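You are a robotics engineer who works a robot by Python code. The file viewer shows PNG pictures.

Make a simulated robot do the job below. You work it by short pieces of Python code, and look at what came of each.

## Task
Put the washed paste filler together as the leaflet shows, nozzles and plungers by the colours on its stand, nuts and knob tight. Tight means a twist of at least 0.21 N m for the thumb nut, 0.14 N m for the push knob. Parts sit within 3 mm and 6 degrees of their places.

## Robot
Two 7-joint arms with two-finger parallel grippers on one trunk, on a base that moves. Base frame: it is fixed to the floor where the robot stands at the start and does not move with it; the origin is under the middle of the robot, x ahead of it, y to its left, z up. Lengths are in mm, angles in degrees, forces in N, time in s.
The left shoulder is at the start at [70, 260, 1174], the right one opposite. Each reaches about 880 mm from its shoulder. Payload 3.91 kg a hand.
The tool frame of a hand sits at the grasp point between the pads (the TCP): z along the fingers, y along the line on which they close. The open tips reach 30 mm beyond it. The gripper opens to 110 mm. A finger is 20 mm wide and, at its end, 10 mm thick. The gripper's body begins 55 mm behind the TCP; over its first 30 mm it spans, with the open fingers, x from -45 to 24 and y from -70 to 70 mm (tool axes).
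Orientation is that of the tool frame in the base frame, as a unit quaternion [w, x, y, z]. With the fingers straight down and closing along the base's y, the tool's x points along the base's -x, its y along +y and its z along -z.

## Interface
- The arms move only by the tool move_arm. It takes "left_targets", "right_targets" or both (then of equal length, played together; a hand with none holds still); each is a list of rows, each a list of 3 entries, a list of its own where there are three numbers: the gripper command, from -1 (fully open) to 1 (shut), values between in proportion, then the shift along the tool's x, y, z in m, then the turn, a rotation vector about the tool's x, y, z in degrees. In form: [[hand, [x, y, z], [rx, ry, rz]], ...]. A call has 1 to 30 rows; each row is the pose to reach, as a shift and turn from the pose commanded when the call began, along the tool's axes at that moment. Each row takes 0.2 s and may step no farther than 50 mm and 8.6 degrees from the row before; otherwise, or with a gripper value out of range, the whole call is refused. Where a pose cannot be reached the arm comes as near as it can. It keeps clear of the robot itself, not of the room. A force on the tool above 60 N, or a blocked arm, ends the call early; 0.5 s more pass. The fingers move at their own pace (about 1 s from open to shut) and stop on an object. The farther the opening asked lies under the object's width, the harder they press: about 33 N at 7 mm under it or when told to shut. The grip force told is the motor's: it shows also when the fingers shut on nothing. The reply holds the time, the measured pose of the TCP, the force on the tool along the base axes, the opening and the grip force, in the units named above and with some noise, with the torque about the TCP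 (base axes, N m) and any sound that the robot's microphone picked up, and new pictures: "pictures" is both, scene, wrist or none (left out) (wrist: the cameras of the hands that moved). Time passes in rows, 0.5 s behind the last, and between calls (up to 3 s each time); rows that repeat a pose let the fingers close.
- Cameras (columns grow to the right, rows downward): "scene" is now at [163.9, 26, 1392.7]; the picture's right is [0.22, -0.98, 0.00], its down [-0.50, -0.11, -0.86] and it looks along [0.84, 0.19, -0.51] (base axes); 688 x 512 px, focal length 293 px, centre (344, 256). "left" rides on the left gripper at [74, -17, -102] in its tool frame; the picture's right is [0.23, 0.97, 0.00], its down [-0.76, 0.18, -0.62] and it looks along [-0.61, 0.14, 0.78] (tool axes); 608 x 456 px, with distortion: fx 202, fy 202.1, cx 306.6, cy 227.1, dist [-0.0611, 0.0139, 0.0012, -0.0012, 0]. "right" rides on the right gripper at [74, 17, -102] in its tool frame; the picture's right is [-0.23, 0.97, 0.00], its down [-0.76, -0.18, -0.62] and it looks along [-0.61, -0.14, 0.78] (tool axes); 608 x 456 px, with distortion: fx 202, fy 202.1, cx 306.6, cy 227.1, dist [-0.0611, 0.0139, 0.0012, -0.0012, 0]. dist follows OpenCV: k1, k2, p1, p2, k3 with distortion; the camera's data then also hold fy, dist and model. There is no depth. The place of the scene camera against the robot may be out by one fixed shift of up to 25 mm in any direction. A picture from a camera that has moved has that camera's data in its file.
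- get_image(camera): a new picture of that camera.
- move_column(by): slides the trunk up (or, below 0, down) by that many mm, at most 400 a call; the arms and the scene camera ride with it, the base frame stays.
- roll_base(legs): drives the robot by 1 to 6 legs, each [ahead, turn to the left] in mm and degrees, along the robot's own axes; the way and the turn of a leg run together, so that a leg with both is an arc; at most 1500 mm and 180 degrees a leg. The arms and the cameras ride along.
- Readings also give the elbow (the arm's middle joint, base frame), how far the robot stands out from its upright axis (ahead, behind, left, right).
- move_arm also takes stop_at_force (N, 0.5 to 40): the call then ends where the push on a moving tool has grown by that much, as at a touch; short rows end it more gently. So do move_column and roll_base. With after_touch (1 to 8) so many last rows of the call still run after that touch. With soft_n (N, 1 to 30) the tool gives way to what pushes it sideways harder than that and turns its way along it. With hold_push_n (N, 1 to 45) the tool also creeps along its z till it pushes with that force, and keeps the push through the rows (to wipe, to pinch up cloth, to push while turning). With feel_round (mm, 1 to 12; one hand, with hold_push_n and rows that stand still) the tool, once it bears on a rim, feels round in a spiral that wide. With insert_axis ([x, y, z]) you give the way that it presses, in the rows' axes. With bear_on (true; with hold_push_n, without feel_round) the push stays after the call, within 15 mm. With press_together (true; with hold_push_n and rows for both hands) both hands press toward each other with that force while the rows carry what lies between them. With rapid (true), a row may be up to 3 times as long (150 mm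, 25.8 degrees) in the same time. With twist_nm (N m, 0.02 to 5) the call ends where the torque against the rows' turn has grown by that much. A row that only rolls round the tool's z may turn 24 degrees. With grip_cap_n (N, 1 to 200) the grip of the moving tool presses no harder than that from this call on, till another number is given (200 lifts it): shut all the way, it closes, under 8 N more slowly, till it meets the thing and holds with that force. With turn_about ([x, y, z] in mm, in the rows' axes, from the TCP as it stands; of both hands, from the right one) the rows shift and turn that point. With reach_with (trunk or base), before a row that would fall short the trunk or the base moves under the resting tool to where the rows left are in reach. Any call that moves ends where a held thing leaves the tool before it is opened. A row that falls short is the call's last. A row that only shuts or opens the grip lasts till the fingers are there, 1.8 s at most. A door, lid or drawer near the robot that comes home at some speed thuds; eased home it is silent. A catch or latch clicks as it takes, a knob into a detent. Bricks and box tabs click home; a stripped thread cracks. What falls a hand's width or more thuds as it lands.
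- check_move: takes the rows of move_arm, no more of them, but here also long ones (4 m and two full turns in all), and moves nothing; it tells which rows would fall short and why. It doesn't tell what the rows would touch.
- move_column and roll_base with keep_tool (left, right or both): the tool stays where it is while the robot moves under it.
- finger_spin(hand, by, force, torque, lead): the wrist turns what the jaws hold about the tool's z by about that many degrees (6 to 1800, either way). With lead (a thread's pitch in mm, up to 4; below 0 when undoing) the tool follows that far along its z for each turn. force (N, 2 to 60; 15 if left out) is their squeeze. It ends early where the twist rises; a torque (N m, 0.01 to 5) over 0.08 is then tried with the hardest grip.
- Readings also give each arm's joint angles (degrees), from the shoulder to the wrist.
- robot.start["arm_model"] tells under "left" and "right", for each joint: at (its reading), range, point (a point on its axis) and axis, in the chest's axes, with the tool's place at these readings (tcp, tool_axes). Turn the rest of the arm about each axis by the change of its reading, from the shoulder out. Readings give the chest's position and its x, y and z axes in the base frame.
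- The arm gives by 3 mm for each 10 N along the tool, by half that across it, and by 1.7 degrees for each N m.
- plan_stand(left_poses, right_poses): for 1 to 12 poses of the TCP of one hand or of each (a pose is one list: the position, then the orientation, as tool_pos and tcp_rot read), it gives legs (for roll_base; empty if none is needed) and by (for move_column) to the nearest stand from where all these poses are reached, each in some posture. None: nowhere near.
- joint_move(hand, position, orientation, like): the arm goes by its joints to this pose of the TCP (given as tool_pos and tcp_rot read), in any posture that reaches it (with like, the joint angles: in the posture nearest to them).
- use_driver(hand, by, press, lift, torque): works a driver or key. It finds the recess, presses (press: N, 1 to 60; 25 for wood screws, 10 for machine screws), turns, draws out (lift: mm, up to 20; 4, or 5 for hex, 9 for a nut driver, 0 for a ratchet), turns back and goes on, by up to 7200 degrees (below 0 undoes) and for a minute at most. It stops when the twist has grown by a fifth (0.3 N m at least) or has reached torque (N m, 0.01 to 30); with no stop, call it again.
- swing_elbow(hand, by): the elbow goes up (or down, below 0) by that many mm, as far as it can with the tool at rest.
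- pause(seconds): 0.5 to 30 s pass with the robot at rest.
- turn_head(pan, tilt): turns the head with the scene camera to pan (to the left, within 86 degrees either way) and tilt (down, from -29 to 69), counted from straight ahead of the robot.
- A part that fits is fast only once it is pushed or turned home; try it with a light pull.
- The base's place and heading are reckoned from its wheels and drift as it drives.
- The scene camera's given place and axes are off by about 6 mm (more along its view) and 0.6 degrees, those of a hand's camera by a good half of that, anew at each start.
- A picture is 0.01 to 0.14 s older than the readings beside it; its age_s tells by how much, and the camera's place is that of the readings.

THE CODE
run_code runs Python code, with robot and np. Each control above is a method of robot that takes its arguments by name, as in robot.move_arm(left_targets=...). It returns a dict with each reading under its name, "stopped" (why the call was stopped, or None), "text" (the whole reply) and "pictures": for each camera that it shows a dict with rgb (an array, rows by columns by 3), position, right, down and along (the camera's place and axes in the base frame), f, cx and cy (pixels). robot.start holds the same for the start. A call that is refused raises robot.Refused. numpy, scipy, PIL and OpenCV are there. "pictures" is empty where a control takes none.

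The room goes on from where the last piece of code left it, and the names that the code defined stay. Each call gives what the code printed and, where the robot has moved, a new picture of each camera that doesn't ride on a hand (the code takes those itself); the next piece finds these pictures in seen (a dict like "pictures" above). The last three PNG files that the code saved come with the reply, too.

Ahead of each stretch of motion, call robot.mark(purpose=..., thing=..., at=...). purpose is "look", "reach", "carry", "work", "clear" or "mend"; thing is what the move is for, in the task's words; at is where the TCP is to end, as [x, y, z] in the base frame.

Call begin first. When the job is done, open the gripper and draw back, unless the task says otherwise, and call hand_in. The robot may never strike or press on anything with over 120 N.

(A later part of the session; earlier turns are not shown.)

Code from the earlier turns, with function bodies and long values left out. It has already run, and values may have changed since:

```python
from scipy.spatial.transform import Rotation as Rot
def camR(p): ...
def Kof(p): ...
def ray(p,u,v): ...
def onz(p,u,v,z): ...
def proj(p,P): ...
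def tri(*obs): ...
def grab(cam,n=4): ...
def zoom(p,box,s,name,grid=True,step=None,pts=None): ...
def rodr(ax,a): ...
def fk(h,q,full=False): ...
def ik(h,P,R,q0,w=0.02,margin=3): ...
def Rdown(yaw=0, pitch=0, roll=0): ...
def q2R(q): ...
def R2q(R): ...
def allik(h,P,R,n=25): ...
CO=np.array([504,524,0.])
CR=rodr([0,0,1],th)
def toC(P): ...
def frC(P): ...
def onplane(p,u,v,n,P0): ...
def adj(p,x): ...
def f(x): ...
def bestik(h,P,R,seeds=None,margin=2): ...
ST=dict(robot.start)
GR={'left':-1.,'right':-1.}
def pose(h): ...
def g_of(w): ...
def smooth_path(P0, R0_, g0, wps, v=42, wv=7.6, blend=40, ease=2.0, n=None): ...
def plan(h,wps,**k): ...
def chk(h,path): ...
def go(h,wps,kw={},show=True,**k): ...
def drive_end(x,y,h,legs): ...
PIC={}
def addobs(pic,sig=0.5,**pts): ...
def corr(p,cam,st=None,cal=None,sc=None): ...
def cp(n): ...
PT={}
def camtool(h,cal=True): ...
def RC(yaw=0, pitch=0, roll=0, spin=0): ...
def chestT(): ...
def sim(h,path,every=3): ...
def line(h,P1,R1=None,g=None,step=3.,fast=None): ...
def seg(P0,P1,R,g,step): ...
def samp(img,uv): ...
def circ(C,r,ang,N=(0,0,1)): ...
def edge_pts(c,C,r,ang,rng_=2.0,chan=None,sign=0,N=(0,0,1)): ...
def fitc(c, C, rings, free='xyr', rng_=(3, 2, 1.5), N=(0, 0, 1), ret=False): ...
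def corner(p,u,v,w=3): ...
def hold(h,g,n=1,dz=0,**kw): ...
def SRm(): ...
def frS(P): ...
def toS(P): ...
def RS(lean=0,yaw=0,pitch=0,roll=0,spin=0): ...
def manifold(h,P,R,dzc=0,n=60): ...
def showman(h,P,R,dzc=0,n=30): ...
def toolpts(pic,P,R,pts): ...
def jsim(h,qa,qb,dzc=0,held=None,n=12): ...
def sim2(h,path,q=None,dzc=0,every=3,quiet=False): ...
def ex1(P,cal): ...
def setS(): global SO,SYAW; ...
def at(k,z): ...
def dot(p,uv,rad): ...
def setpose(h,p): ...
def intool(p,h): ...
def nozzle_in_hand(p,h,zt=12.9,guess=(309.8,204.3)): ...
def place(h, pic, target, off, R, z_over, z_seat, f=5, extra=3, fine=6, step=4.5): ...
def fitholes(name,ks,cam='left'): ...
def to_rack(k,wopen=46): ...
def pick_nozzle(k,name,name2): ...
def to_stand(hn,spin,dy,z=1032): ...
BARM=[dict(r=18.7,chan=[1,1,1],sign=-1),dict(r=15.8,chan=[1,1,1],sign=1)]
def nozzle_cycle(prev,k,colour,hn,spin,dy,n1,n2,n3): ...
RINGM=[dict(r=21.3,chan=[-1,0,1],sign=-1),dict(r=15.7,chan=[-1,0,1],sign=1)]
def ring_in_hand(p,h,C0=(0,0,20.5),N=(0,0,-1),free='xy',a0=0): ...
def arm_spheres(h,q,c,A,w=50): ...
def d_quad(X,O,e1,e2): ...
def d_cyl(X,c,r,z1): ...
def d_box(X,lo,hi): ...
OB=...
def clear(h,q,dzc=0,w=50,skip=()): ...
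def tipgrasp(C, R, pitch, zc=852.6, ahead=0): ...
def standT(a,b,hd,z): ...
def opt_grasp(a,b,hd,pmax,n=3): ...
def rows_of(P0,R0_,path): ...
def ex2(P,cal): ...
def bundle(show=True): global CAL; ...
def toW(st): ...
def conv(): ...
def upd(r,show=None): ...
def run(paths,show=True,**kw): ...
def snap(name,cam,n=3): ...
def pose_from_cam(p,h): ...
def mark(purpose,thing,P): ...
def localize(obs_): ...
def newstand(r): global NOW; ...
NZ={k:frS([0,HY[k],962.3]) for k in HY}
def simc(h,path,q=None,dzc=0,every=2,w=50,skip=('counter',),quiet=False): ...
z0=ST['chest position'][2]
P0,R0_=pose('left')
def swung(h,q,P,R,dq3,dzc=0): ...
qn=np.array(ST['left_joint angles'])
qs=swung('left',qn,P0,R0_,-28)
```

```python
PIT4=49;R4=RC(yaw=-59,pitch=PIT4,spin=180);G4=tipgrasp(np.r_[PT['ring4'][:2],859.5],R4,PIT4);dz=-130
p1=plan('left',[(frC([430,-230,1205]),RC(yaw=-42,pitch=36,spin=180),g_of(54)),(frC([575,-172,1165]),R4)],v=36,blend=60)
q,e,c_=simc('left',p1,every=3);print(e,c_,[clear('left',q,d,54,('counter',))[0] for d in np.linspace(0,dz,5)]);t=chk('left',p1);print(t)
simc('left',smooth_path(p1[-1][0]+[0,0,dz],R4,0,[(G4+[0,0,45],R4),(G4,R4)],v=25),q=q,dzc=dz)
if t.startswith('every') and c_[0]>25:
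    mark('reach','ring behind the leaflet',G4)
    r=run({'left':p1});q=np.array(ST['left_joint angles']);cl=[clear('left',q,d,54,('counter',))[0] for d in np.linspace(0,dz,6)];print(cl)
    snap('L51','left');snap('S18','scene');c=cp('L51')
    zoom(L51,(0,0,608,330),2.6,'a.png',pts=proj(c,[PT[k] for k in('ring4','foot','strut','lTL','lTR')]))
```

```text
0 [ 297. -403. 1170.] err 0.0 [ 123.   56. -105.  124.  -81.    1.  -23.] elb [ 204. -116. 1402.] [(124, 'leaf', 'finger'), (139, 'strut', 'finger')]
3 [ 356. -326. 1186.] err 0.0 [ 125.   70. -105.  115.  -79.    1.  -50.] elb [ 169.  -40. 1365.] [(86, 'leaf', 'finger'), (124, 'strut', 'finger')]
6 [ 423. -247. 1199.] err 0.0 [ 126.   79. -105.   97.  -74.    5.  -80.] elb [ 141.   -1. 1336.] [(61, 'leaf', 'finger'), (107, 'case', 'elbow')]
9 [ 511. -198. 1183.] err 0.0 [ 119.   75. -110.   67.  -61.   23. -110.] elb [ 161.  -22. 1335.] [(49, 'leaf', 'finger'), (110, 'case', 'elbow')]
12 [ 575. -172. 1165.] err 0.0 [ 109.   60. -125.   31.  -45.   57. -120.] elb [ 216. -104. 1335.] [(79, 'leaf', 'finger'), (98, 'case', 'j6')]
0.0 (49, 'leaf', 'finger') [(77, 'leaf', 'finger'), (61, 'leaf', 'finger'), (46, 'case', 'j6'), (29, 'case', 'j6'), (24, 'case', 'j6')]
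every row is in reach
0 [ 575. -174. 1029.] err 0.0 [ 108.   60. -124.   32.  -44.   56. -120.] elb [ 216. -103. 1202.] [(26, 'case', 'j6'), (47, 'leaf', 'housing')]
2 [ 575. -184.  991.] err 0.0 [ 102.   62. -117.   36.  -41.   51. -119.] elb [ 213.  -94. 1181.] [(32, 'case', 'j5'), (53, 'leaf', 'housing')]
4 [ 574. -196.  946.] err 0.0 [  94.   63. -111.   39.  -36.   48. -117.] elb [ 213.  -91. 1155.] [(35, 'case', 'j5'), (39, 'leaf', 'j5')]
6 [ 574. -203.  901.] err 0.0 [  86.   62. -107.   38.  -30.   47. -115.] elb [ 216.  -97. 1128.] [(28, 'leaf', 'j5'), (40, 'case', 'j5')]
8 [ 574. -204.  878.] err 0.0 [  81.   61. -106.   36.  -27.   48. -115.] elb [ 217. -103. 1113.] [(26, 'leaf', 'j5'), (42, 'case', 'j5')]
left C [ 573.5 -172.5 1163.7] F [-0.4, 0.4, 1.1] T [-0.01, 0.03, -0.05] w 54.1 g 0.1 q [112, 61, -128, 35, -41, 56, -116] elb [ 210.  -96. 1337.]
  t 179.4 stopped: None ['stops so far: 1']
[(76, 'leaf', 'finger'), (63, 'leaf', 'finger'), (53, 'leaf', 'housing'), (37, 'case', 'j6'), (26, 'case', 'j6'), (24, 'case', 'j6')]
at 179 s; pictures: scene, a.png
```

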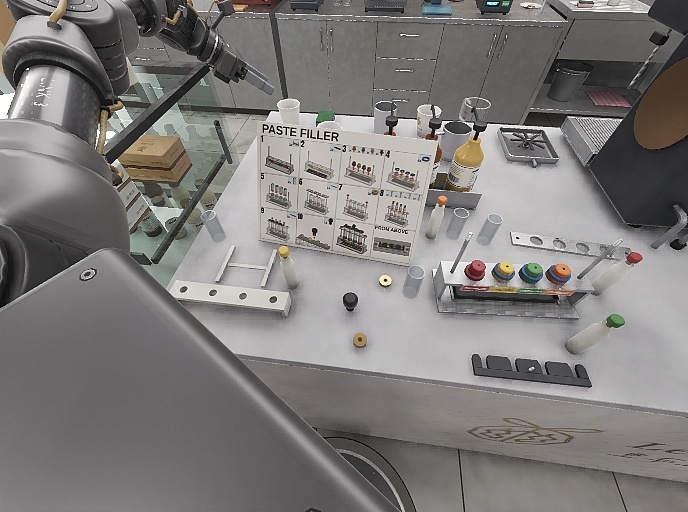

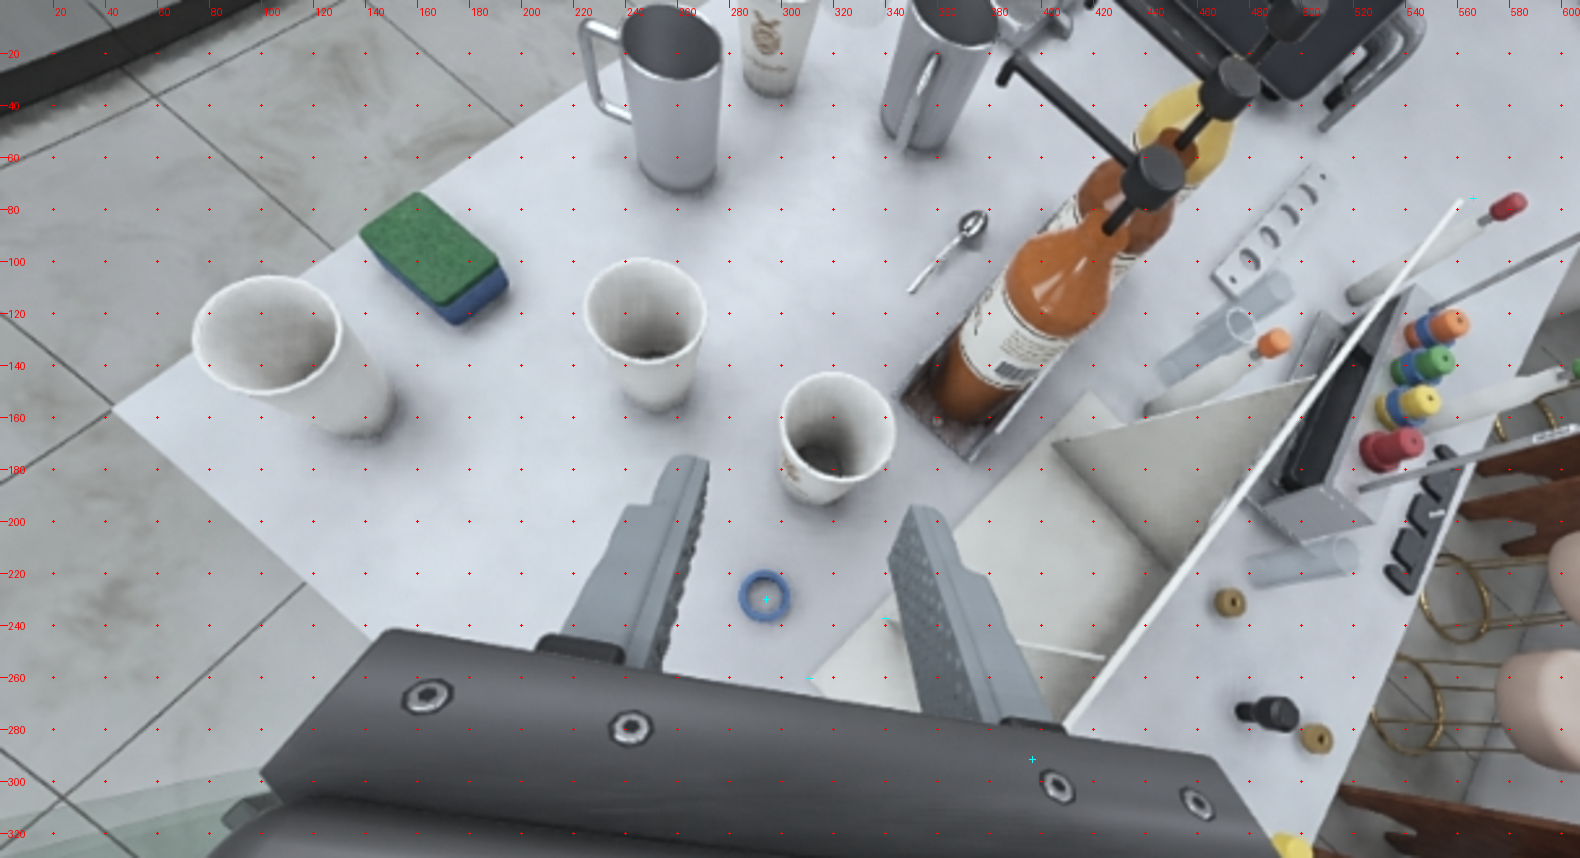

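```python
r=upd(robot.move_column(by=-130),'left');q=np.array(ST['left_joint angles']);print(clear('left',q,0,54,('counter',))[:3],ST['chest position'])
p2=plan('left',[(frC([577,-188,975]),R4),(G4+[0,0,40]+frC([2,4,0])-CO,R4)],v=24)
q,e,c_=simc('left',p2);t=chk('left',p2+[(G4,R4,0)]);print(t)
if t.startswith('every') and c_[0]>18 and not r['stopped']:
    r=run({'left':p2});print(clear('left',np.array(ST['left_joint angles']),0,54,('counter',))[:3])
    snap('L52','left');snap('S19','scene');c=cp('L52');i=fitc(c,np.r_[PT['ring4'][:2],859.5],RINGM,rng_=(5,3,2,1.5));print(toC(i['C']),i['r'],i['mad'])
    zoom(L52,(0,0,608,330),2.6,'a.png',pts=np.vstack([i['out'],proj(c,[PT[k] for k in('foot','strut')])]))
```

```text
left C [ 572.8 -171.6 1034.7] F [-0.4, 0.1, 0.2] T [0.01, 0.03, -0.01] w 54.1 g 0.1 q [112, 62, -129, 36, -39, 56, -114] elb [ 209.  -90. 1211.]
  t 181.5 stopped: None ['stops so far: 1']
[(24, 'case', 'j6'), (44, 'leaf', 'housing'), (97, 'cups', 'finger')] [275.5539250367991, 15.983976243820841, 1154.8]
0 [ 573. -173. 1030.] err 0.0 [ 111.   62. -128.   36.  -38.   56. -114.] elb [ 209.  -93. 1207.] [(24, 'case', 'j6'), (46, 'leaf', 'housing')]
2 [ 575. -182.  996.] err 0.0 [ 105.   63. -124.   38.  -35.   53. -113.] elb [ 210.  -91. 1188.] [(32, 'case', 'j5'), (52, 'leaf', 'housing')]
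4 [ 576. -191.  957.] err 0.0 [  97.   63. -119.   39.  -30.   51. -111.] elb [ 212.  -92. 1165.] [(32, 'case', 'j5'), (44, 'leaf', 'j5')]
6 [ 576. -199.  923.] err 0.0 [  91.   63. -115.   39.  -26.   49. -110.] elb [ 214.  -95. 1145.] [(34, 'leaf', 'j5'), (37, 'case', 'j5')]
7 [ 576. -200.  918.] err 0.0 [  90.   62. -115.   39.  -25.   49. -110.] elb [ 214.  -96. 1142.] [(33, 'leaf', 'j5'), (38, 'case', 'j5')]
every row is in reach
left C [ 577.3 -201.   917.2] F [-0.2, -0.2, -0.5] T [-0.01, 0.0, 0.0] w 54.1 g 0.0 q [90, 63, -115, 39, -25, 49, -109] elb [ 218.  -93. 1144.]
  t 183.5 stopped: None ['stops so far: 1']
[(32, 'leaf', 'j5'), (39, 'case', 'j5'), (70, 'cups', 'finger')]
[ 584.37 -220.65  859.5 ] [20.96 15.36] 0.12915878178713766
at 184 s; pictures: scene, a.png
```

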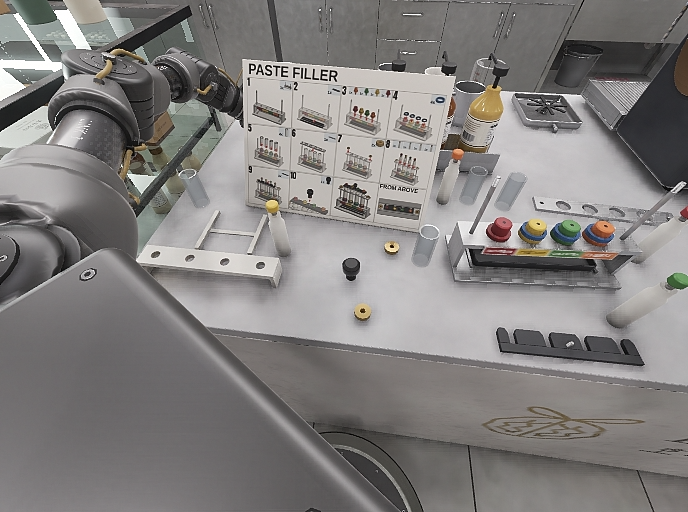

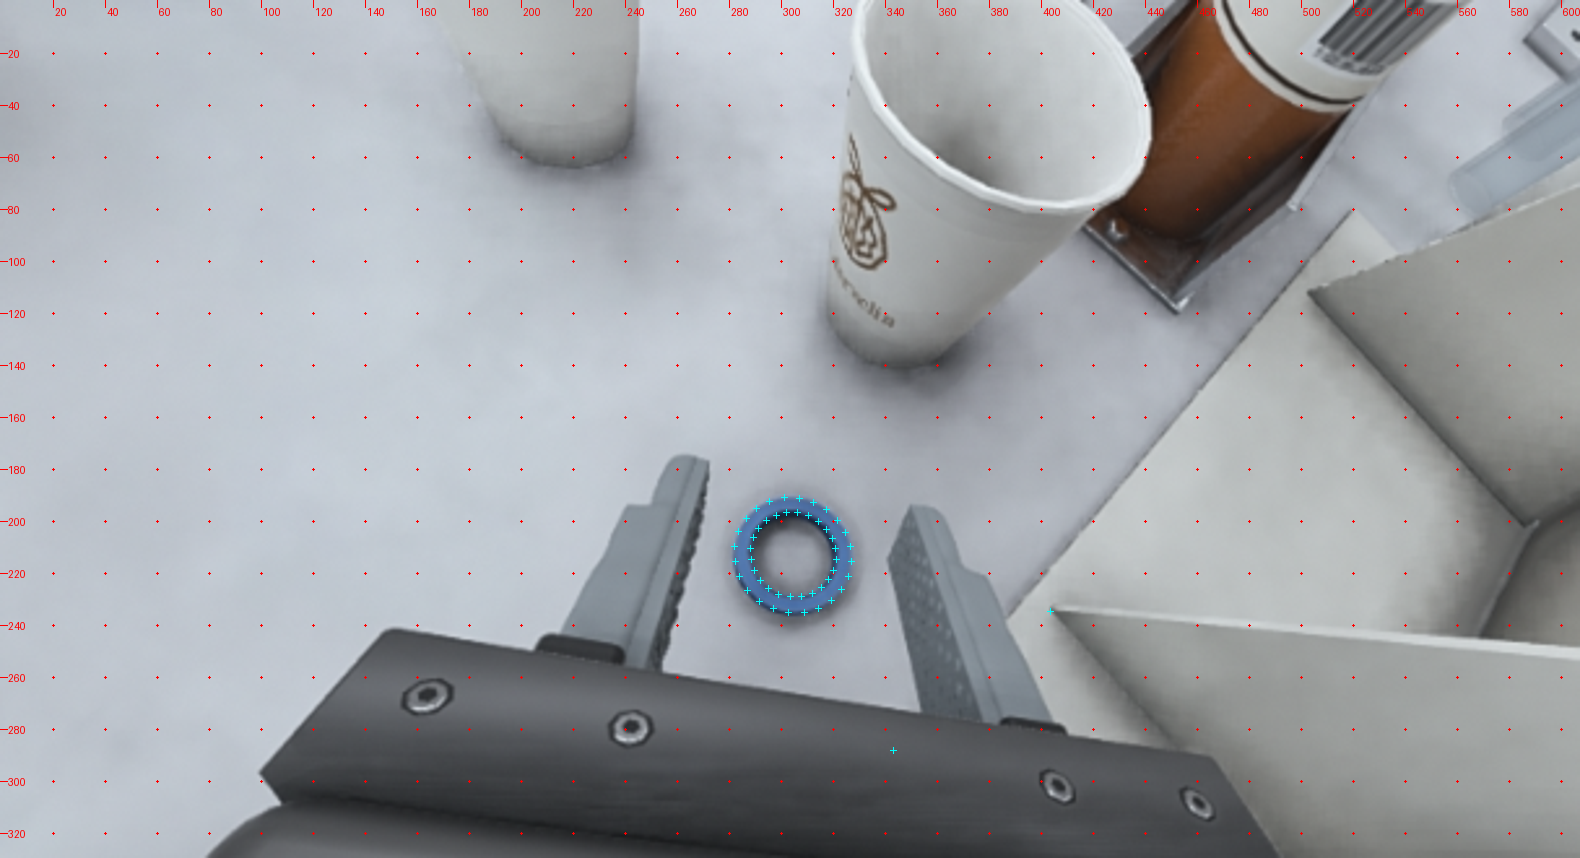

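```python
import inspect
print('RINGM',[{k:v for k,v in g.items() if k!='ang'} for g in RINGM]);print('BARM',[{k:v for k,v in g.items() if k!='ang'} for g in BARM])
for k,v in PT.items(): print(k,np.round(toC(v),1))
zoom(L52,(0,0,608,456),1.6,'a.png',grid=False)
```

```text
RINGM [{'r': 21.3, 'chan': [-1, 0, 1], 'sign': -1}, {'r': 15.7, 'chan': [-1, 0, 1], 'sign': 1}]
BARM [{'r': 18.7, 'chan': [1, 1, 1], 'sign': -1}, {'r': 15.8, 'chan': [1, 1, 1], 'sign': 1}]
ring2 [ 105.4 -587.2  858.2]
nut1 [  70.5 -478.7  866.2]
ring1 [  74.2 -393.   858.5]
nut2 [ 226.7 -526.9  864.5]
yt [126.1 -71.5 858.6]
ot [ 125.6 -141.4  859.6]
rt [ 126.7 -211.5  858.1]
gt [ 129.2 -279.7  855.5]
yT [127.4 -71.4 921.7]
rT [ 127.1 -211.2  922. ]
gT [ 127.2 -280.9  922.5]
case [-54.4  29.6 655.7]
oT [ 127.1 -141.   921.3]
b1 [316.9 -67.2 940.7]
pY [ 194.3 -302.8  986.2]
knob [ 149.  -450.5  893.8]
b2 [ 209.6 -587.4  935.5]
lTL [ 472.6 -188.2 1116.6]
lTR [ 427.8 -606.6 1117.6]
lBL [ 317.5 -177.7  861.7]
trNRb [393.5 -92.5 846.4]
Hf [ 293.2 -117.   857.8]
cc [ 14.3   2.7 851.4]
sFL [ 160.3 -650.3  860.4]
pLb [ 220.3 -665.3  932. ]
pLt [ 220.5 -665.2 1056.3]
pRb [ 237.  -934.4  932.6]
pRt [ 237.1 -934.5 1056.3]
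h1 [ 223.5 -713.2  932.1]
h2 [ 227.1 -770.9  932.1]
h3 [ 230.7 -828.6  932.1]
h4 [ 234.3 -886.3  932.1]
dBL [ 249.  -643.4  929.9]
dFL [ 189.3 -647.5  929.8]
dFR [ 209.4 -956.1  932. ]
sFR [ 180.6 -957.2  862.1]
pO [ 396.8 -646.2  989. ]
pG [ 112.3 -923.6  985.3]
pR [  264.9 -1022.1   986.7]
b3 [ 409.7 -707.   936.7]
b4 [ 398.4 -788.3  936.3]
plL [ 412.4 -879.5  859.6]
stud [  51.3 -820.8  869.9]
barL [  29.6 -711.8  857.4]
barR [  34.3 -931.1  858.2]
railL [ 192.2 -683.1  865.3]
railR [ 206.9 -920.   867.9]
Hn [ 176.8 -118.8  861.4]
ring4 [ 581.5 -215.5  867. ]
foot [ 512.7 -191.5  856.1]
strut [ 494.4 -272.9  856.5]
ring3 [  188.  -1026.8   859.4]
plR [  392.8 -1149.4   859.2]
at 184 s; pictures: a.png
```

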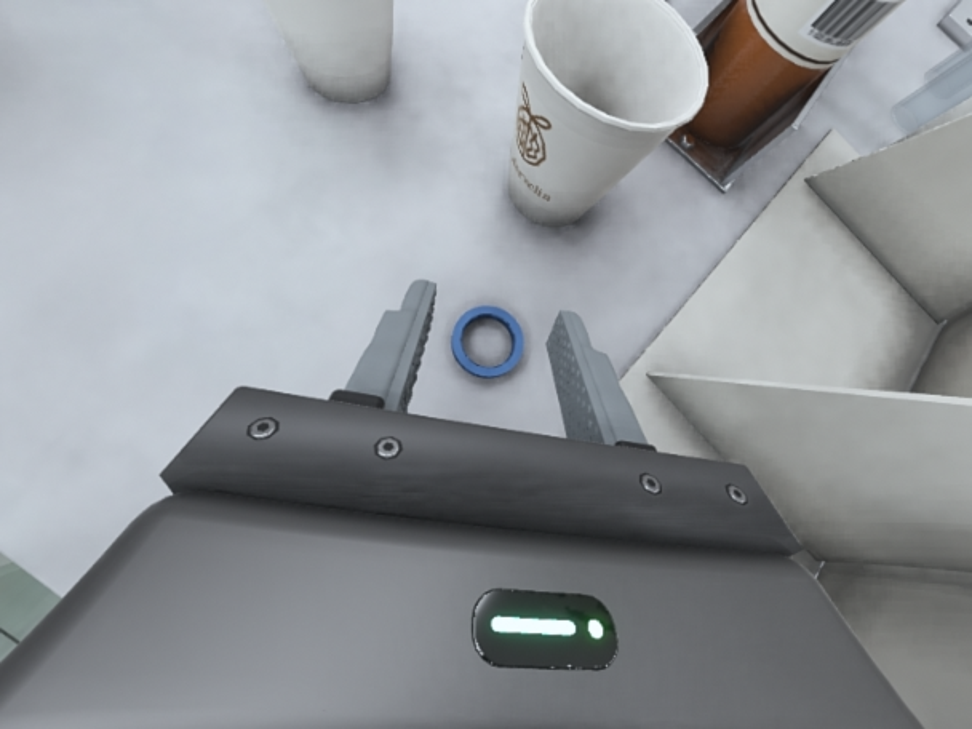

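```python
ring4C=i['C'].copy()
P0,R0m=setpose('left',L52)
G4=tipgrasp(ring4C,R4,PIT4);print(toC(P0),toC(G4),toC(ring4C),np.degrees(Rot.from_matrix(R0m.T@R4).as_rotvec()))
A=G4+[0,0,6]
pl=line('left',A,R4,step=4.5)+seg(A,G4+[0,0,-3],R4,GR['left'],1.5)
print(len(pl));print(simc('left',pl,every=3,w=54));print(chk('left',pl))
print(R4.T@(ring4C-[0,0,3.75]-G4))
```

```text
[ 578.24 -202.33  917.52] [ 577.14 -208.63  877.81] [ 584.37 -220.65  859.5 ] [ 0.1  -0.32  0.44]
14
0 [ 578. -203.  913.] err 0.0 [  89.   62. -114.   38.  -24.   49. -109.] elb [ 216.  -99. 1138.] [(29, 'leaf', 'j5'), (41, 'case', 'j5')]
3 [ 578. -205.  901.] err 0.0 [  87.   61. -113.   38.  -23.   49. -109.] elb [ 216. -101. 1130.] [(26, 'leaf', 'j5'), (43, 'case', 'j5')]
6 [ 577. -208.  888.] err 0.0 [  84.   61. -112.   37.  -21.   49. -108.] elb [ 217. -104. 1122.] [(23, 'leaf', 'j5'), (45, 'case', 'j5')]
9 [ 577. -209.  881.] err 0.0 [  83.   61. -112.   37.  -20.   49. -108.] elb [ 218. -106. 1118.] [(22, 'leaf', 'j5'), (46, 'case', 'j5')]
12 [ 577. -209.  876.] err 0.0 [  82.   60. -111.   36.  -20.   49. -108.] elb [ 218. -107. 1114.] [(22, 'leaf', 'j5'), (46, 'case', 'j5')]
13 [ 577. -209.  875.] err 0.0 [  82.   60. -111.   36.  -19.   49. -108.] elb [ 218. -108. 1113.] [(22, 'leaf', 'j5'), (46, 'case', 'j5')]
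(array([  81.79,   60.16, -111.08,   35.7 ,  -19.47,   48.99, -108.04]), np.float64(0.0), (22, 'leaf', 'j5'))
every row is in reach
[-7.45 -0.   25.06]
at 184 s; pictures: scene
```

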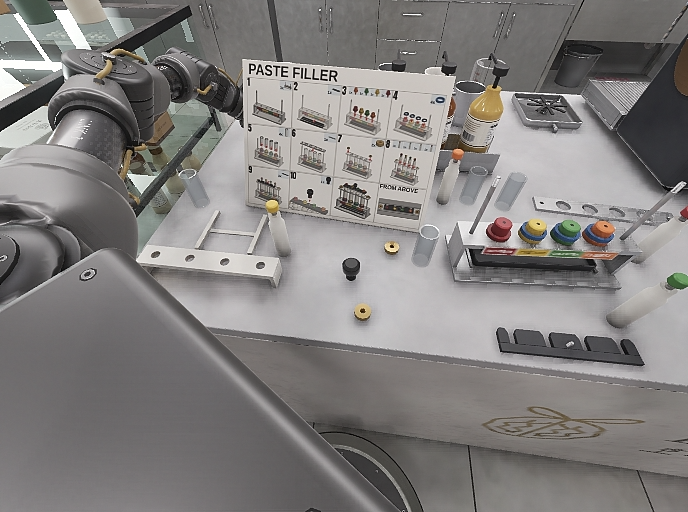

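```python
mark('reach','ring',G4)
pl=line('left',G4+[0,0,5],R4,step=4.5)+seg(G4+[0,0,5],G4+[0,0,-1.5],R4,GR['left'],1.3)
r=run({'left':pl},stop_at_force=3)
snap('L53','left');zoom(L53,(150,100,450,330),3,'a.png',grid=False)
i=fitc(cp('L53'),ring4C,RINGM,free='xyr');P,R=pose_from_cam(L53,'left');print(toC(P),toC(i['C']),i['r'],i['mad'],R.T@(i['C']-[0,0,3.75]-P))
```

```text
left C [ 576.8 -205.1  876.9] F [-0.2, 0.7, -0.2] T [-0.04, -0.03, 0.0] w 53.8 g 0.2 q [83, 61, -112, 38, -20, 48, -108] elb [ 218. -101. 1117.]
  t 186.4 stopped: None ['stops so far: 1']
[ 577.39 -207.48  876.8 ] [ 584.06 -220.41  859.5 ] [20.85 15.28] 0.14500680254431622 [-6.38  1.06 24.76]
at 186 s; pictures: scene, a.png
```

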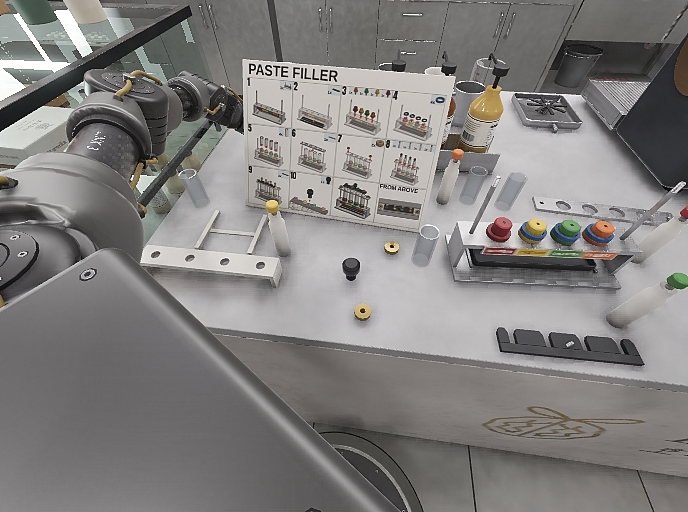

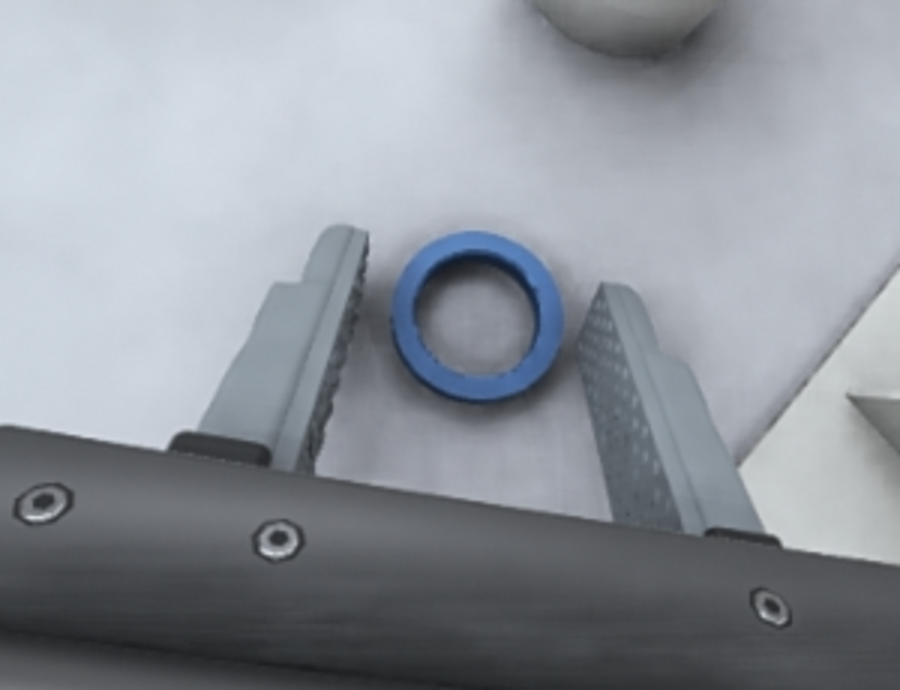

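```python
P,R=setpose('left',L53)
T=P+R4[:,1]*0.8+[0,0,-6]
r=run({'left':seg(P,T,R4,GR['left'],1.0)},stop_at_force=2.5)
snap('L54','left');P,R=pose_from_cam(L54,'left');i=fitc(cp('L54'),ring4C,RINGM,free='xyr');print(toC(P),toC(i['C']),i['r'],i['mad'],R.T@(i['C']-[0,0,3.75]-P))
zoom(L54,(150,100,450,330),3,'a.png',grid=False)
```

```text
left C [ 576.5 -205.   876.9] F [0.2, -0.1, 0.6] T [-0.04, 0.01, -0.02] w 53.8 g 0.1 q [83, 61, -112, 37, -20, 49, -109] elb [ 216. -104. 1116.]
  t 187.4 stopped: stopped in row 3 (left hand): the force on the tool changed by as much as was asked; the commanded pose now lies on the row's line, as far along as th ['stops so far: 1']
[ 576.97 -206.24  876.89] [ 583.93 -219.13  859.5 ] [20.85 15.28] 0.1177923470205703 [-6.36  0.63 24.91]
at 187 s; pictures: scene, a.png
```

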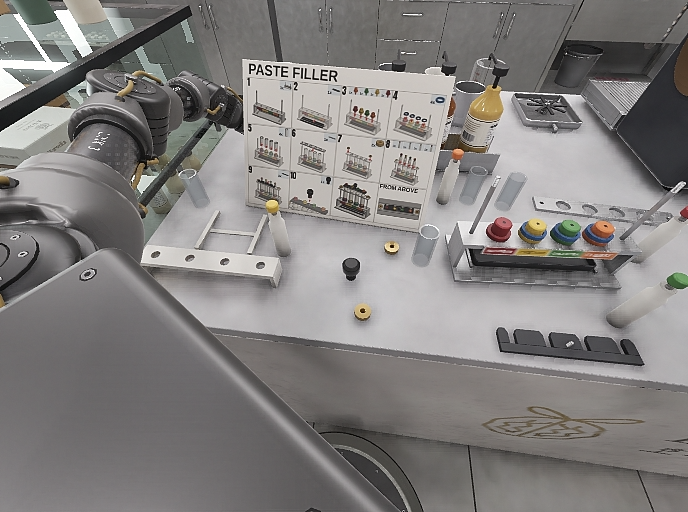

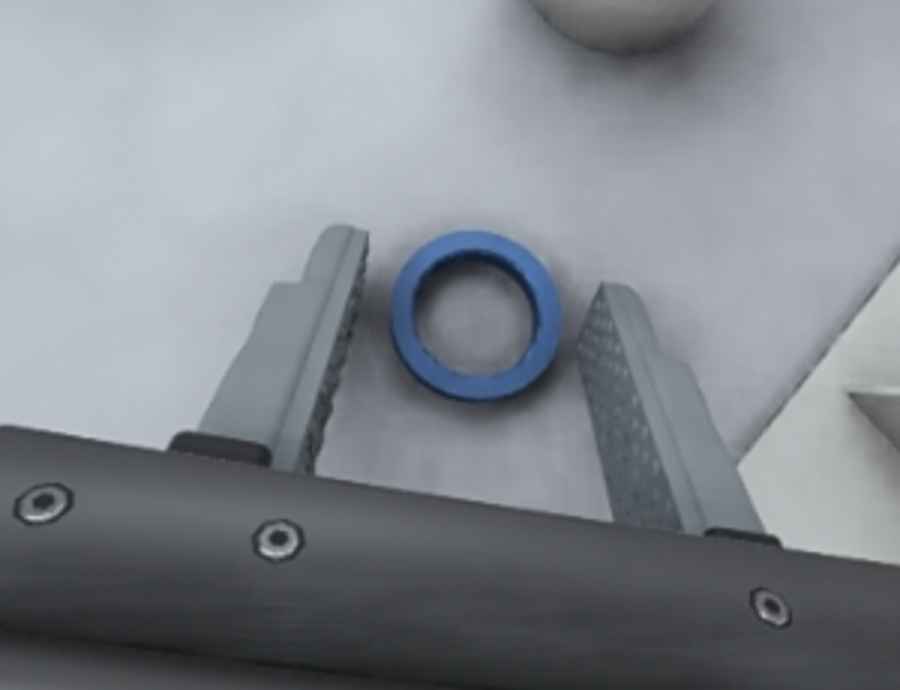

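```python
mark('reach','ring',pose('left')[0])
r=hold('left',g_of(30),1,dz=0.3,grip_cap_n=15)
snap('L55','left');zoom(L55,(150,100,450,330),3,'a.png',grid=False)
pl=plan('left',[(frC([577,-200,910]),R4),(frC([577,-188,975]),R4),(frC([574,-172,1030]),R4)],v=25)
print(simc('left',pl,w=42));print(chk('left',pl))
```

```text
left C [ 576.4 -205.   876.8] F [-0.2, 0.5, 1.0] T [-0.02, -0.04, 0.0] w 41.4 g 15.2 q [83, 61, -112, 36, -20, 49, -108] elb [ 216. -104. 1116.]
  t 188.5 stopped: None ['stops so far: 1']
0 [ 576. -204.  882.] err 0.0 [  83.   61. -112.   36.  -20.   50. -109.] elb [ 218. -106. 1118.] [(26, 'leaf', 'j5'), (43, 'case', 'j5')]
2 [ 577. -198.  921.] err 0.0 [  91.   62. -116.   38.  -25.   50. -110.] elb [ 214.  -96. 1144.] [(34, 'leaf', 'j5'), (37, 'case', 'j5')]
4 [ 577. -189.  965.] err 0.0 [  99.   63. -120.   39.  -31.   51. -111.] elb [ 212.  -91. 1170.] [(31, 'case', 'j5'), (47, 'leaf', 'j5')]
6 [ 575. -178. 1008.] err 0.0 [ 107.   62. -126.   37.  -35.   54. -113.] elb [ 210.  -91. 1195.] [(28, 'case', 'j6'), (50, 'leaf', 'housing')]
8 [ 574. -172. 1030.] err 0.0 [ 110.   62. -129.   36.  -38.   56. -114.] elb [ 209.  -93. 1207.] [(22, 'case', 'j6'), (47, 'leaf', 'housing')]
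(array([ 110.45,   61.78, -128.81,   35.7 ,  -37.51,   56.48, -113.8 ]), np.float64(0.0), (22, 'case', 'j6'))
every row is in reach
at 189 s; pictures: scene, a.png
```

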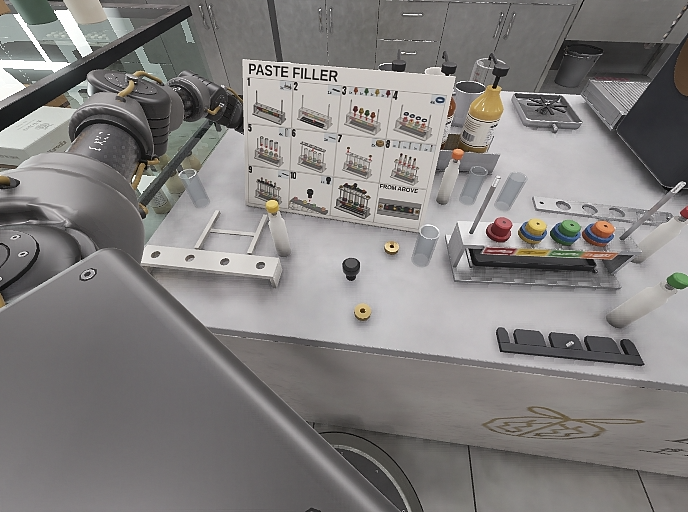

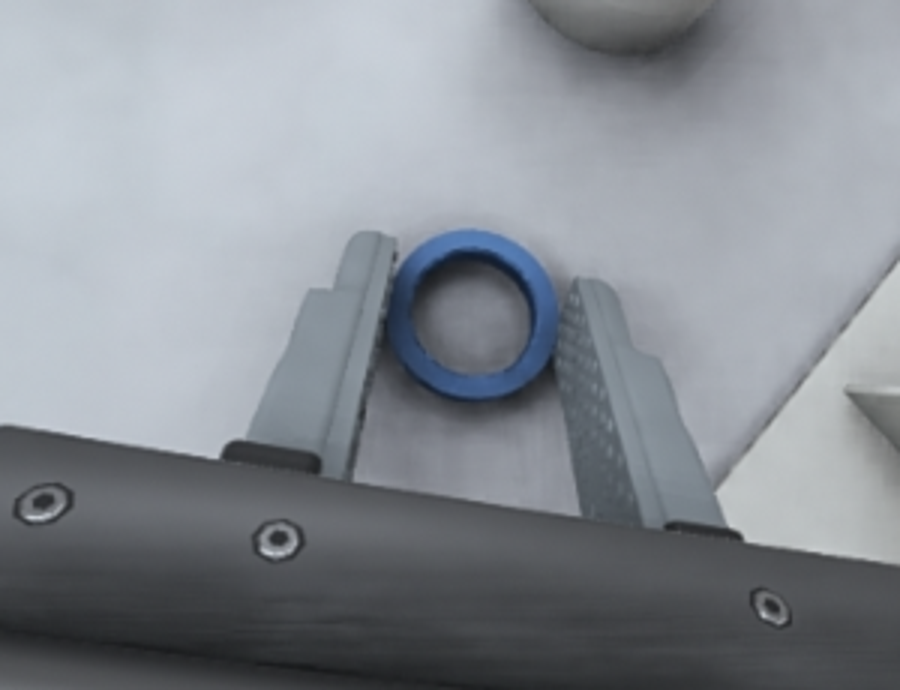

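```python
def RS4(yaw,pitch=49): return RS(yaw=yaw,pitch=pitch,spin=180)
offR=np.array([-6.4,0,24.9])
q1=simc('left',pl,w=42,quiet=True)[0]
for yaw in (0,-10,-18):
    Rp=RS4(yaw);Th=np.r_[NZ[1][:2],985]-Rp@offR
    Pst=frC([574,-172,1160])
    path=smooth_path(Pst,R4,GR['left'],[(frC([430,-230,1205]),RC(yaw=-42,pitch=40,spin=180)),(frC([250,-520,1170]),RS4(yaw-15,46)),(Th+CR@[-25,0,75],Rp),(Th,Rp)],v=45)
    print(yaw,len(path),toC(Th));print(simc('left',path,q=q1,dzc=130,w=42,every=3))
```

```text
0 20 [ 208.9  -714.19 1006.17]
0 [ 564. -176. 1163.] err 0.0 [ 114.   65. -128.   43.  -41.   50. -114.] elb [ 197.  -75. 1343.] [(72, 'leaf', 'finger'), (99, 'case', 'j6')]
3 [ 455. -221. 1197.] err 0.0 [ 135.   81. -120.   90.  -63.   10.  -91.] elb [ 127.   11. 1334.] [(59, 'leaf', 'finger'), (103, 'case', 'elbow')]
6 [ 374. -321. 1194.] err 0.0 [ 135.   76. -119.  121.  -66.  -11.  -50.] elb [ 143.  -10. 1359.] [(81, 'leaf', 'finger'), (130, 'strut', 'finger')]
9 [ 303. -435. 1180.] err 0.0 [ 131.   47. -122.  136.  -75.  -26.    5.] elb [ 200. -163. 1454.] [(124, 'leaf', 'finger'), (145, 'strut', 'finger')]
12 [ 240. -549. 1156.] err 0.0 [ 126.   11. -123.  132.  -83.  -21.   49.] elb [ 171. -392. 1494.] [(114, 'postL', 'finger'), (159, 'leaf', 'finger')]
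15 [ 200. -666. 1103.] err 0.0 [ 119.  -13. -125.  108.  -83.  -11.   57.] elb [ 102. -533. 1444.] [(32, 'postL', 'finger'), (149, 'b2', 'finger')]
18 [ 205. -714. 1017.] err 0.0 [ 106.  -22. -133.   87.  -81.  -13.   54.] elb [  84. -582. 1356.] [(7, 'postL', 'finger'), (95, 'b2', 'finger')]
19 [ 209. -714. 1006.] err 0.0 [ 104.  -22. -134.   86.  -80.  -14.   53.] elb [  86. -583. 1347.] [(7, 'postL', 'finger'), (89, 'b2', 'finger')]
(array([ 104.08,  -22.  , -133.93,   85.81,  -80.39,  -14.09,   53.16]), np.float64(0.0), (7, 'postL', 'finger'))
-10 20 [ 208.96 -711.65 1006.17]
0 [ 564. -176. 1163.] err 0.0 [ 114.   65. -128.   43.  -41.   50. -114.] elb [ 197.  -75. 1343.] [(72, 'leaf', 'finger'), (99, 'case', 'j6')]
3 [ 455. -221. 1197.] err 0.0 [ 135.   81. -120.   90.  -63.   10.  -92.] elb [ 127.   11. 1334.] [(59, 'leaf', 'finger'), (103, 'case', 'elbow')]
6 [ 374. -320. 1194.] err 0.0 [ 135.   77. -119.  119.  -65.   -9.  -54.] elb [ 139.   -5. 1354.] [(80, 'leaf', 'finger'), (125, 'case', 'elbow')]
9 [ 304. -434. 1180.] err 0.0 [ 131.   52. -120.  136.  -69.  -25.   -8.] elb [ 196. -130. 1436.] [(121, 'leaf', 'finger'), (143, 'strut', 'finger')]
12 [ 241. -548. 1157.] err 0.0 [ 126.   17. -122.  135.  -79.  -27.   38.] elb [ 185. -357. 1490.] [(114, 'postL', 'finger'), (156, 'leaf', 'finger')]
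15 [ 200. -664. 1103.] err 0.0 [ 118.   -8. -123.  114.  -83.  -20.   52.] elb [ 126. -512. 1442.] [(32, 'postL', 'finger'), (149, 'b2', 'finger')]
18 [ 205. -712. 1017.] err 0.0 [ 106.  -17. -131.   95.  -80.  -23.   49.] elb [ 107. -565. 1361.] [(6, 'postL', 'finger'), (95, 'b2', 'finger')]
19 [ 209. -712. 1006.] err 0.0 [ 104.  -17. -132.   94.  -79.  -24.   49.] elb [ 109. -565. 1352.] [(6, 'postL', 'finger'), (89, 'b2', 'finger')]
(array([ 104.34,  -17.47, -131.68,   93.59,  -78.78,  -23.6 ,   48.88]), np.float64(0.0), (6, 'postL', 'finger'))
-18 20 [ 209.33 -709.64 1006.17]
0 [ 564. -176. 1163.] err 0.0 [ 114.   65. -128.   43.  -41.   50. -114.] elb [ 197.  -75. 1343.] [(72, 'leaf', 'finger'), (99, 'case', 'j6')]
3 [ 455. -221. 1197.] err 0.0 [ 135.   81. -120.   90.  -63.   10.  -92.] elb [ 127.   11. 1334.] [(59, 'leaf', 'finger'), (103, 'case', 'elbow')]
6 [ 374. -320. 1194.] err 0.0 [ 135.   78. -119.  119.  -64.   -7.  -58.] elb [ 137.   -2. 1350.] [(79, 'leaf', 'finger'), (121, 'case', 'elbow')]
9 [ 304. -433. 1181.] err 0.0 [ 130.   57. -120.  135.  -65.  -24.  -19.] elb [ 191. -105. 1421.] [(119, 'leaf', 'finger'), (141, 'strut', 'finger')]
12 [ 241. -547. 1157.] err 0.0 [ 126.   22. -122.  137.  -74.  -31.   25.] elb [ 198. -321. 1484.] [(114, 'postL', 'finger'), (153, 'leaf', 'finger')]
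15 [ 201. -662. 1103.] err 0.0 [ 118.   -5. -123.  118.  -80.  -26.   46.] elb [ 141. -494. 1444.] [(31, 'postL', 'finger'), (149, 'b2', 'finger')]
18 [ 206. -710. 1017.] err 0.0 [ 106.  -13. -129.  100.  -78.  -30.   44.] elb [ 126. -548. 1363.] [(5, 'postL', 'finger'), (96, 'b2', 'finger')]
19 [ 209. -710. 1006.] err 0.0 [ 104.  -13. -130.   99.  -77.  -31.   43.] elb [ 128. -548. 1355.] [(3, 'postL', 'finger'), (90, 'b2', 'finger')]
(array([ 104.26,  -13.47, -130.29,   98.92,  -76.68,  -30.92,   43.47]), np.float64(0.0), (3, 'postL', 'finger'))
at 189 s; pictures: none, as the robot has not moved
```

```python
Rp=RS4(-6);Th=np.r_[NZ[1][:2],984]-Rp@offR
mark('carry','ring',Th-[0,0,40])
pl=plan('left',[(frC([577,-200,910]),R4),(frC([577,-188,975]),R4),(frC([574,-176,1022]),R4)],v=25)
r=run({'left':pl})
if not r['stopped']:
    r=upd(robot.move_column(by=138),'left')
snap('L56','left');zoom(L56,(0,0,608,456),1.5,'a.png',grid=False)
path=plan('left',[(frC([430,-230,1205]),RC(yaw=-42,pitch=40,spin=180)),(frC([250,-520,1165]),RS4(-22,46)),(Th+CR@[-42,5,62],Rp),(Th,Rp)],v=42)
print(len(path),simc('left',path,w=42,every=3));print(chk('left',path))
```

```text
left C [ 573.8 -178.1 1021.6] F [-0.4, -0.2, 0.3] T [-0.02, -0.01, -0.01] w 41.2 g 14.7 q [110, 62, -127, 38, -38, 54, -114] elb [ 209.  -91. 1204.]
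  t 190.7 stopped: None ['stops so far: 1']
left C [ 575.  -178.1 1158.5] F [0.0, -0.4, -0.4] T [0.0, -0.03, 0.01] w 41.2 g 14.6 q [110, 62, -126, 38, -38, 54, -114] elb [ 210.  -89. 1342.]
  t 192.9 stopped: None ['stops so far: 1']
0 [ 566. -181. 1161.] err 0.0 [ 113.   65. -125.   45.  -41.   48. -114.] elb [ 200.  -73. 1345.] [(72, 'leaf', 'finger'), (101, 'case', 'j6')]
3 [ 466. -217. 1193.] err 0.0 [ 131.   81. -118.   88.  -61.   12.  -94.] elb [ 132.   10. 1337.] [(56, 'leaf', 'finger'), (106, 'case', 'elbow')]
6 [ 387. -299. 1196.] err 0.0 [ 133.   80. -116.  116.  -65.   -7.  -61.] elb [ 135.    6. 1346.] [(73, 'leaf', 'finger'), (116, 'case', 'elbow')]
9 [ 324. -401. 1181.] err 0.0 [ 129.   61. -118.  133.  -69.  -24.  -20.] elb [ 189.  -85. 1411.] [(107, 'leaf', 'finger'), (134, 'strut', 'finger')]
12 [ 261. -503. 1166.] err 0.0 [ 126.   27. -121.  139.  -79.  -29.   30.] elb [ 207. -290. 1484.] [(147, 'leaf', 'finger'), (157, 'postL', 'finger')]
15 [ 213. -603. 1122.] err 0.0 [ 121.   -1. -124.  126.  -83.  -23.   55.] elb [ 151. -468. 1469.] [(51, 'postL', 'finger'), (159, 'leaf', 'finger')]
18 [ 177. -696. 1066.] err 0.0 [ 113.  -20. -127.  102.  -83.  -15.   58.] elb [  86. -567. 1410.] [(16, 'postL', 'finger'), (125, 'b2', 'finger')]
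21 [ 209. -713. 1005.] err 0.0 [ 104.  -21. -135.   90.  -78.  -19.   52.] elb [  95. -577. 1355.] [(6, 'postL', 'finger'), (88, 'b2', 'finger')]
22 (array([ 104.17,  -20.72, -134.59,   90.23,  -77.77,  -19.16,   51.78]), np.float64(0.0), (6, 'postL', 'finger'))
every row is in reach
at 193 s; pictures: scene, a.png
```

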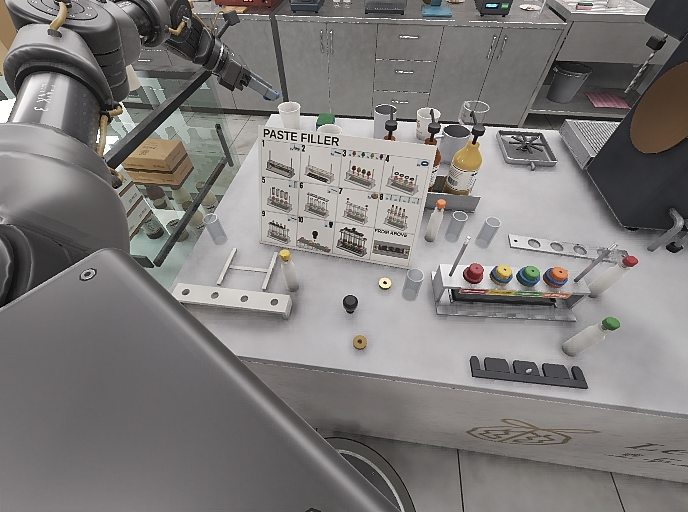

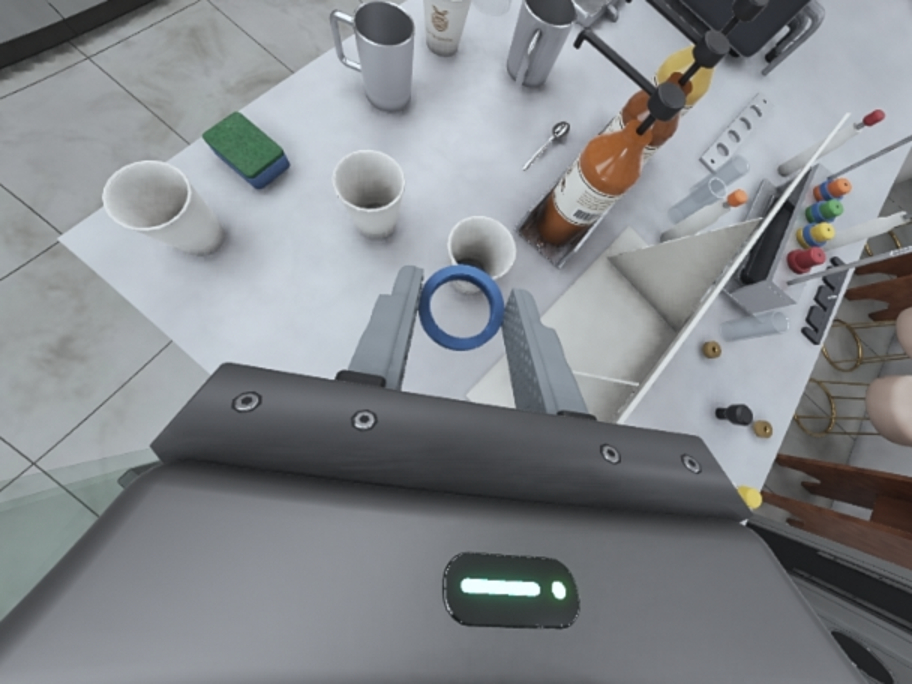

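```python
for yaw in (6,12,18):
    Rp=RS4(yaw);Th=np.r_[NZ[1][:2],984]-Rp@offR
    path=plan('left',[(frC([430,-230,1205]),RC(yaw=-42,pitch=40,spin=180)),(frC([250,-520,1165]),RS4(-16,46)),(Th+CR@[-42,0,62],Rp),(Th,Rp)],v=42)
    print(yaw,len(path),simc('left',path+seg(Th,Th-[0,0,40],Rp,0,10),w=42,quiet=True));print(chk('left',path+seg(Th,Th-[0,0,40],Rp,GR['left'],20)))
```

```text
6 22 (array([  95.05,  -22.  , -133.6 ,   75.8 ,  -83.  ,  -16.45,   52.21]), np.float64(16.6), (4, 'postL', 'finger'))
left hand would fall short: row 19, 20 (row 19: the arm would meet the robot's body; short by 12.0 mm and 1.0 degrees; another posture of the arm reaches the last pose; with reach_with the robot looks for a place from which the rows are in reach)
12 22 (array([  95.01,  -22.  , -133.83,   72.83,  -83.  ,  -12.58,   53.51]), np.float64(27.5), (-1, 'postL', 'finger'))
left hand would fall short: row 19, 20, 21, 22, 23, 24 (row 19: the arm would meet the robot's body; short by 32.0 mm and 4.0 degrees; the last pose is in reach with the trunk moved by 50.0 mm; with reach_with the robot looks for a place from which the rows are in reach)
18 22 (array([  95.08,  -22.  , -134.27,   70.29,  -83.  ,   -8.64,   55.29]), np.float64(38.1), (-6, 'postL', 'finger'))
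left hand would fall short: row 18, 19, 20, 21, 22, 23, 24 (row 18: the arm would meet the robot's body; short by 6.0 mm and 1.0 degrees; the last pose is in reach with the trunk moved by 50.0 mm; with reach_with the robot looks for a place from which the rows are in reach)
at 193 s; pictures: scene
```

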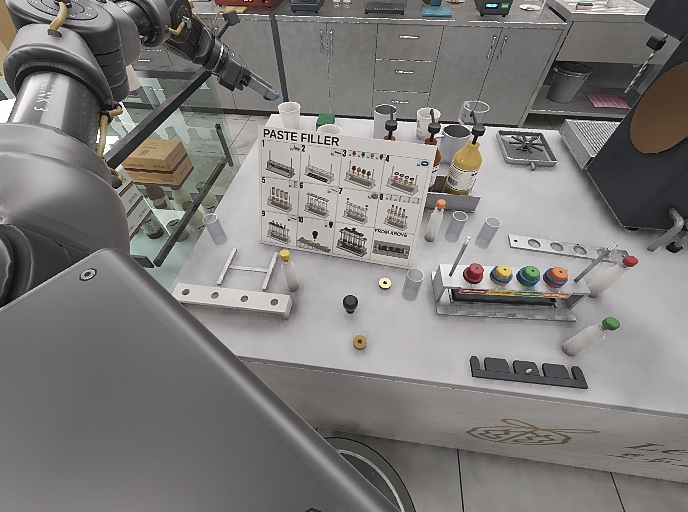

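```python
Rp=RS4(-5);Th=np.r_[NZ[1][:2],984]-Rp@offR
path=plan('left',[(frC([430,-230,1205]),RC(yaw=-42,pitch=40,spin=180)),(frC([250,-520,1165]),RS4(-22,46)),(Th+CR@[-45,0,55],RS4(-8)),(Th,Rp)],v=40)
print(simc('left',path+seg(Th,Th-[0,0,42],Rp,0,10),w=42,quiet=True));t=chk('left',path+seg(Th,Th-[0,0,42],Rp,GR['left'],20));print(t)
if t.startswith('every'):
    r=run({'left':path})
    snap('L57','left');zoom(L57,(150,60,470,340),3,'a.png')
```

```text
(array([  97.96,  -22.  , -137.45,   84.85,  -77.17,  -21.48,   51.56]), np.float64(0.0), (6, 'postL', 'finger'))
every row is in reach
left C [ 209.5 -713.3 1009.6] F [0.2, 0.1, 0.0] T [0.0, 0.02, 0.0] w 41.2 g 15.4 q [106, -22, -136, 90, -76, -16, 53] elb [  88. -584. 1363.]
  t 198.0 stopped: None ['stops so far: 1']
at 198 s; pictures: scene, a.png
```

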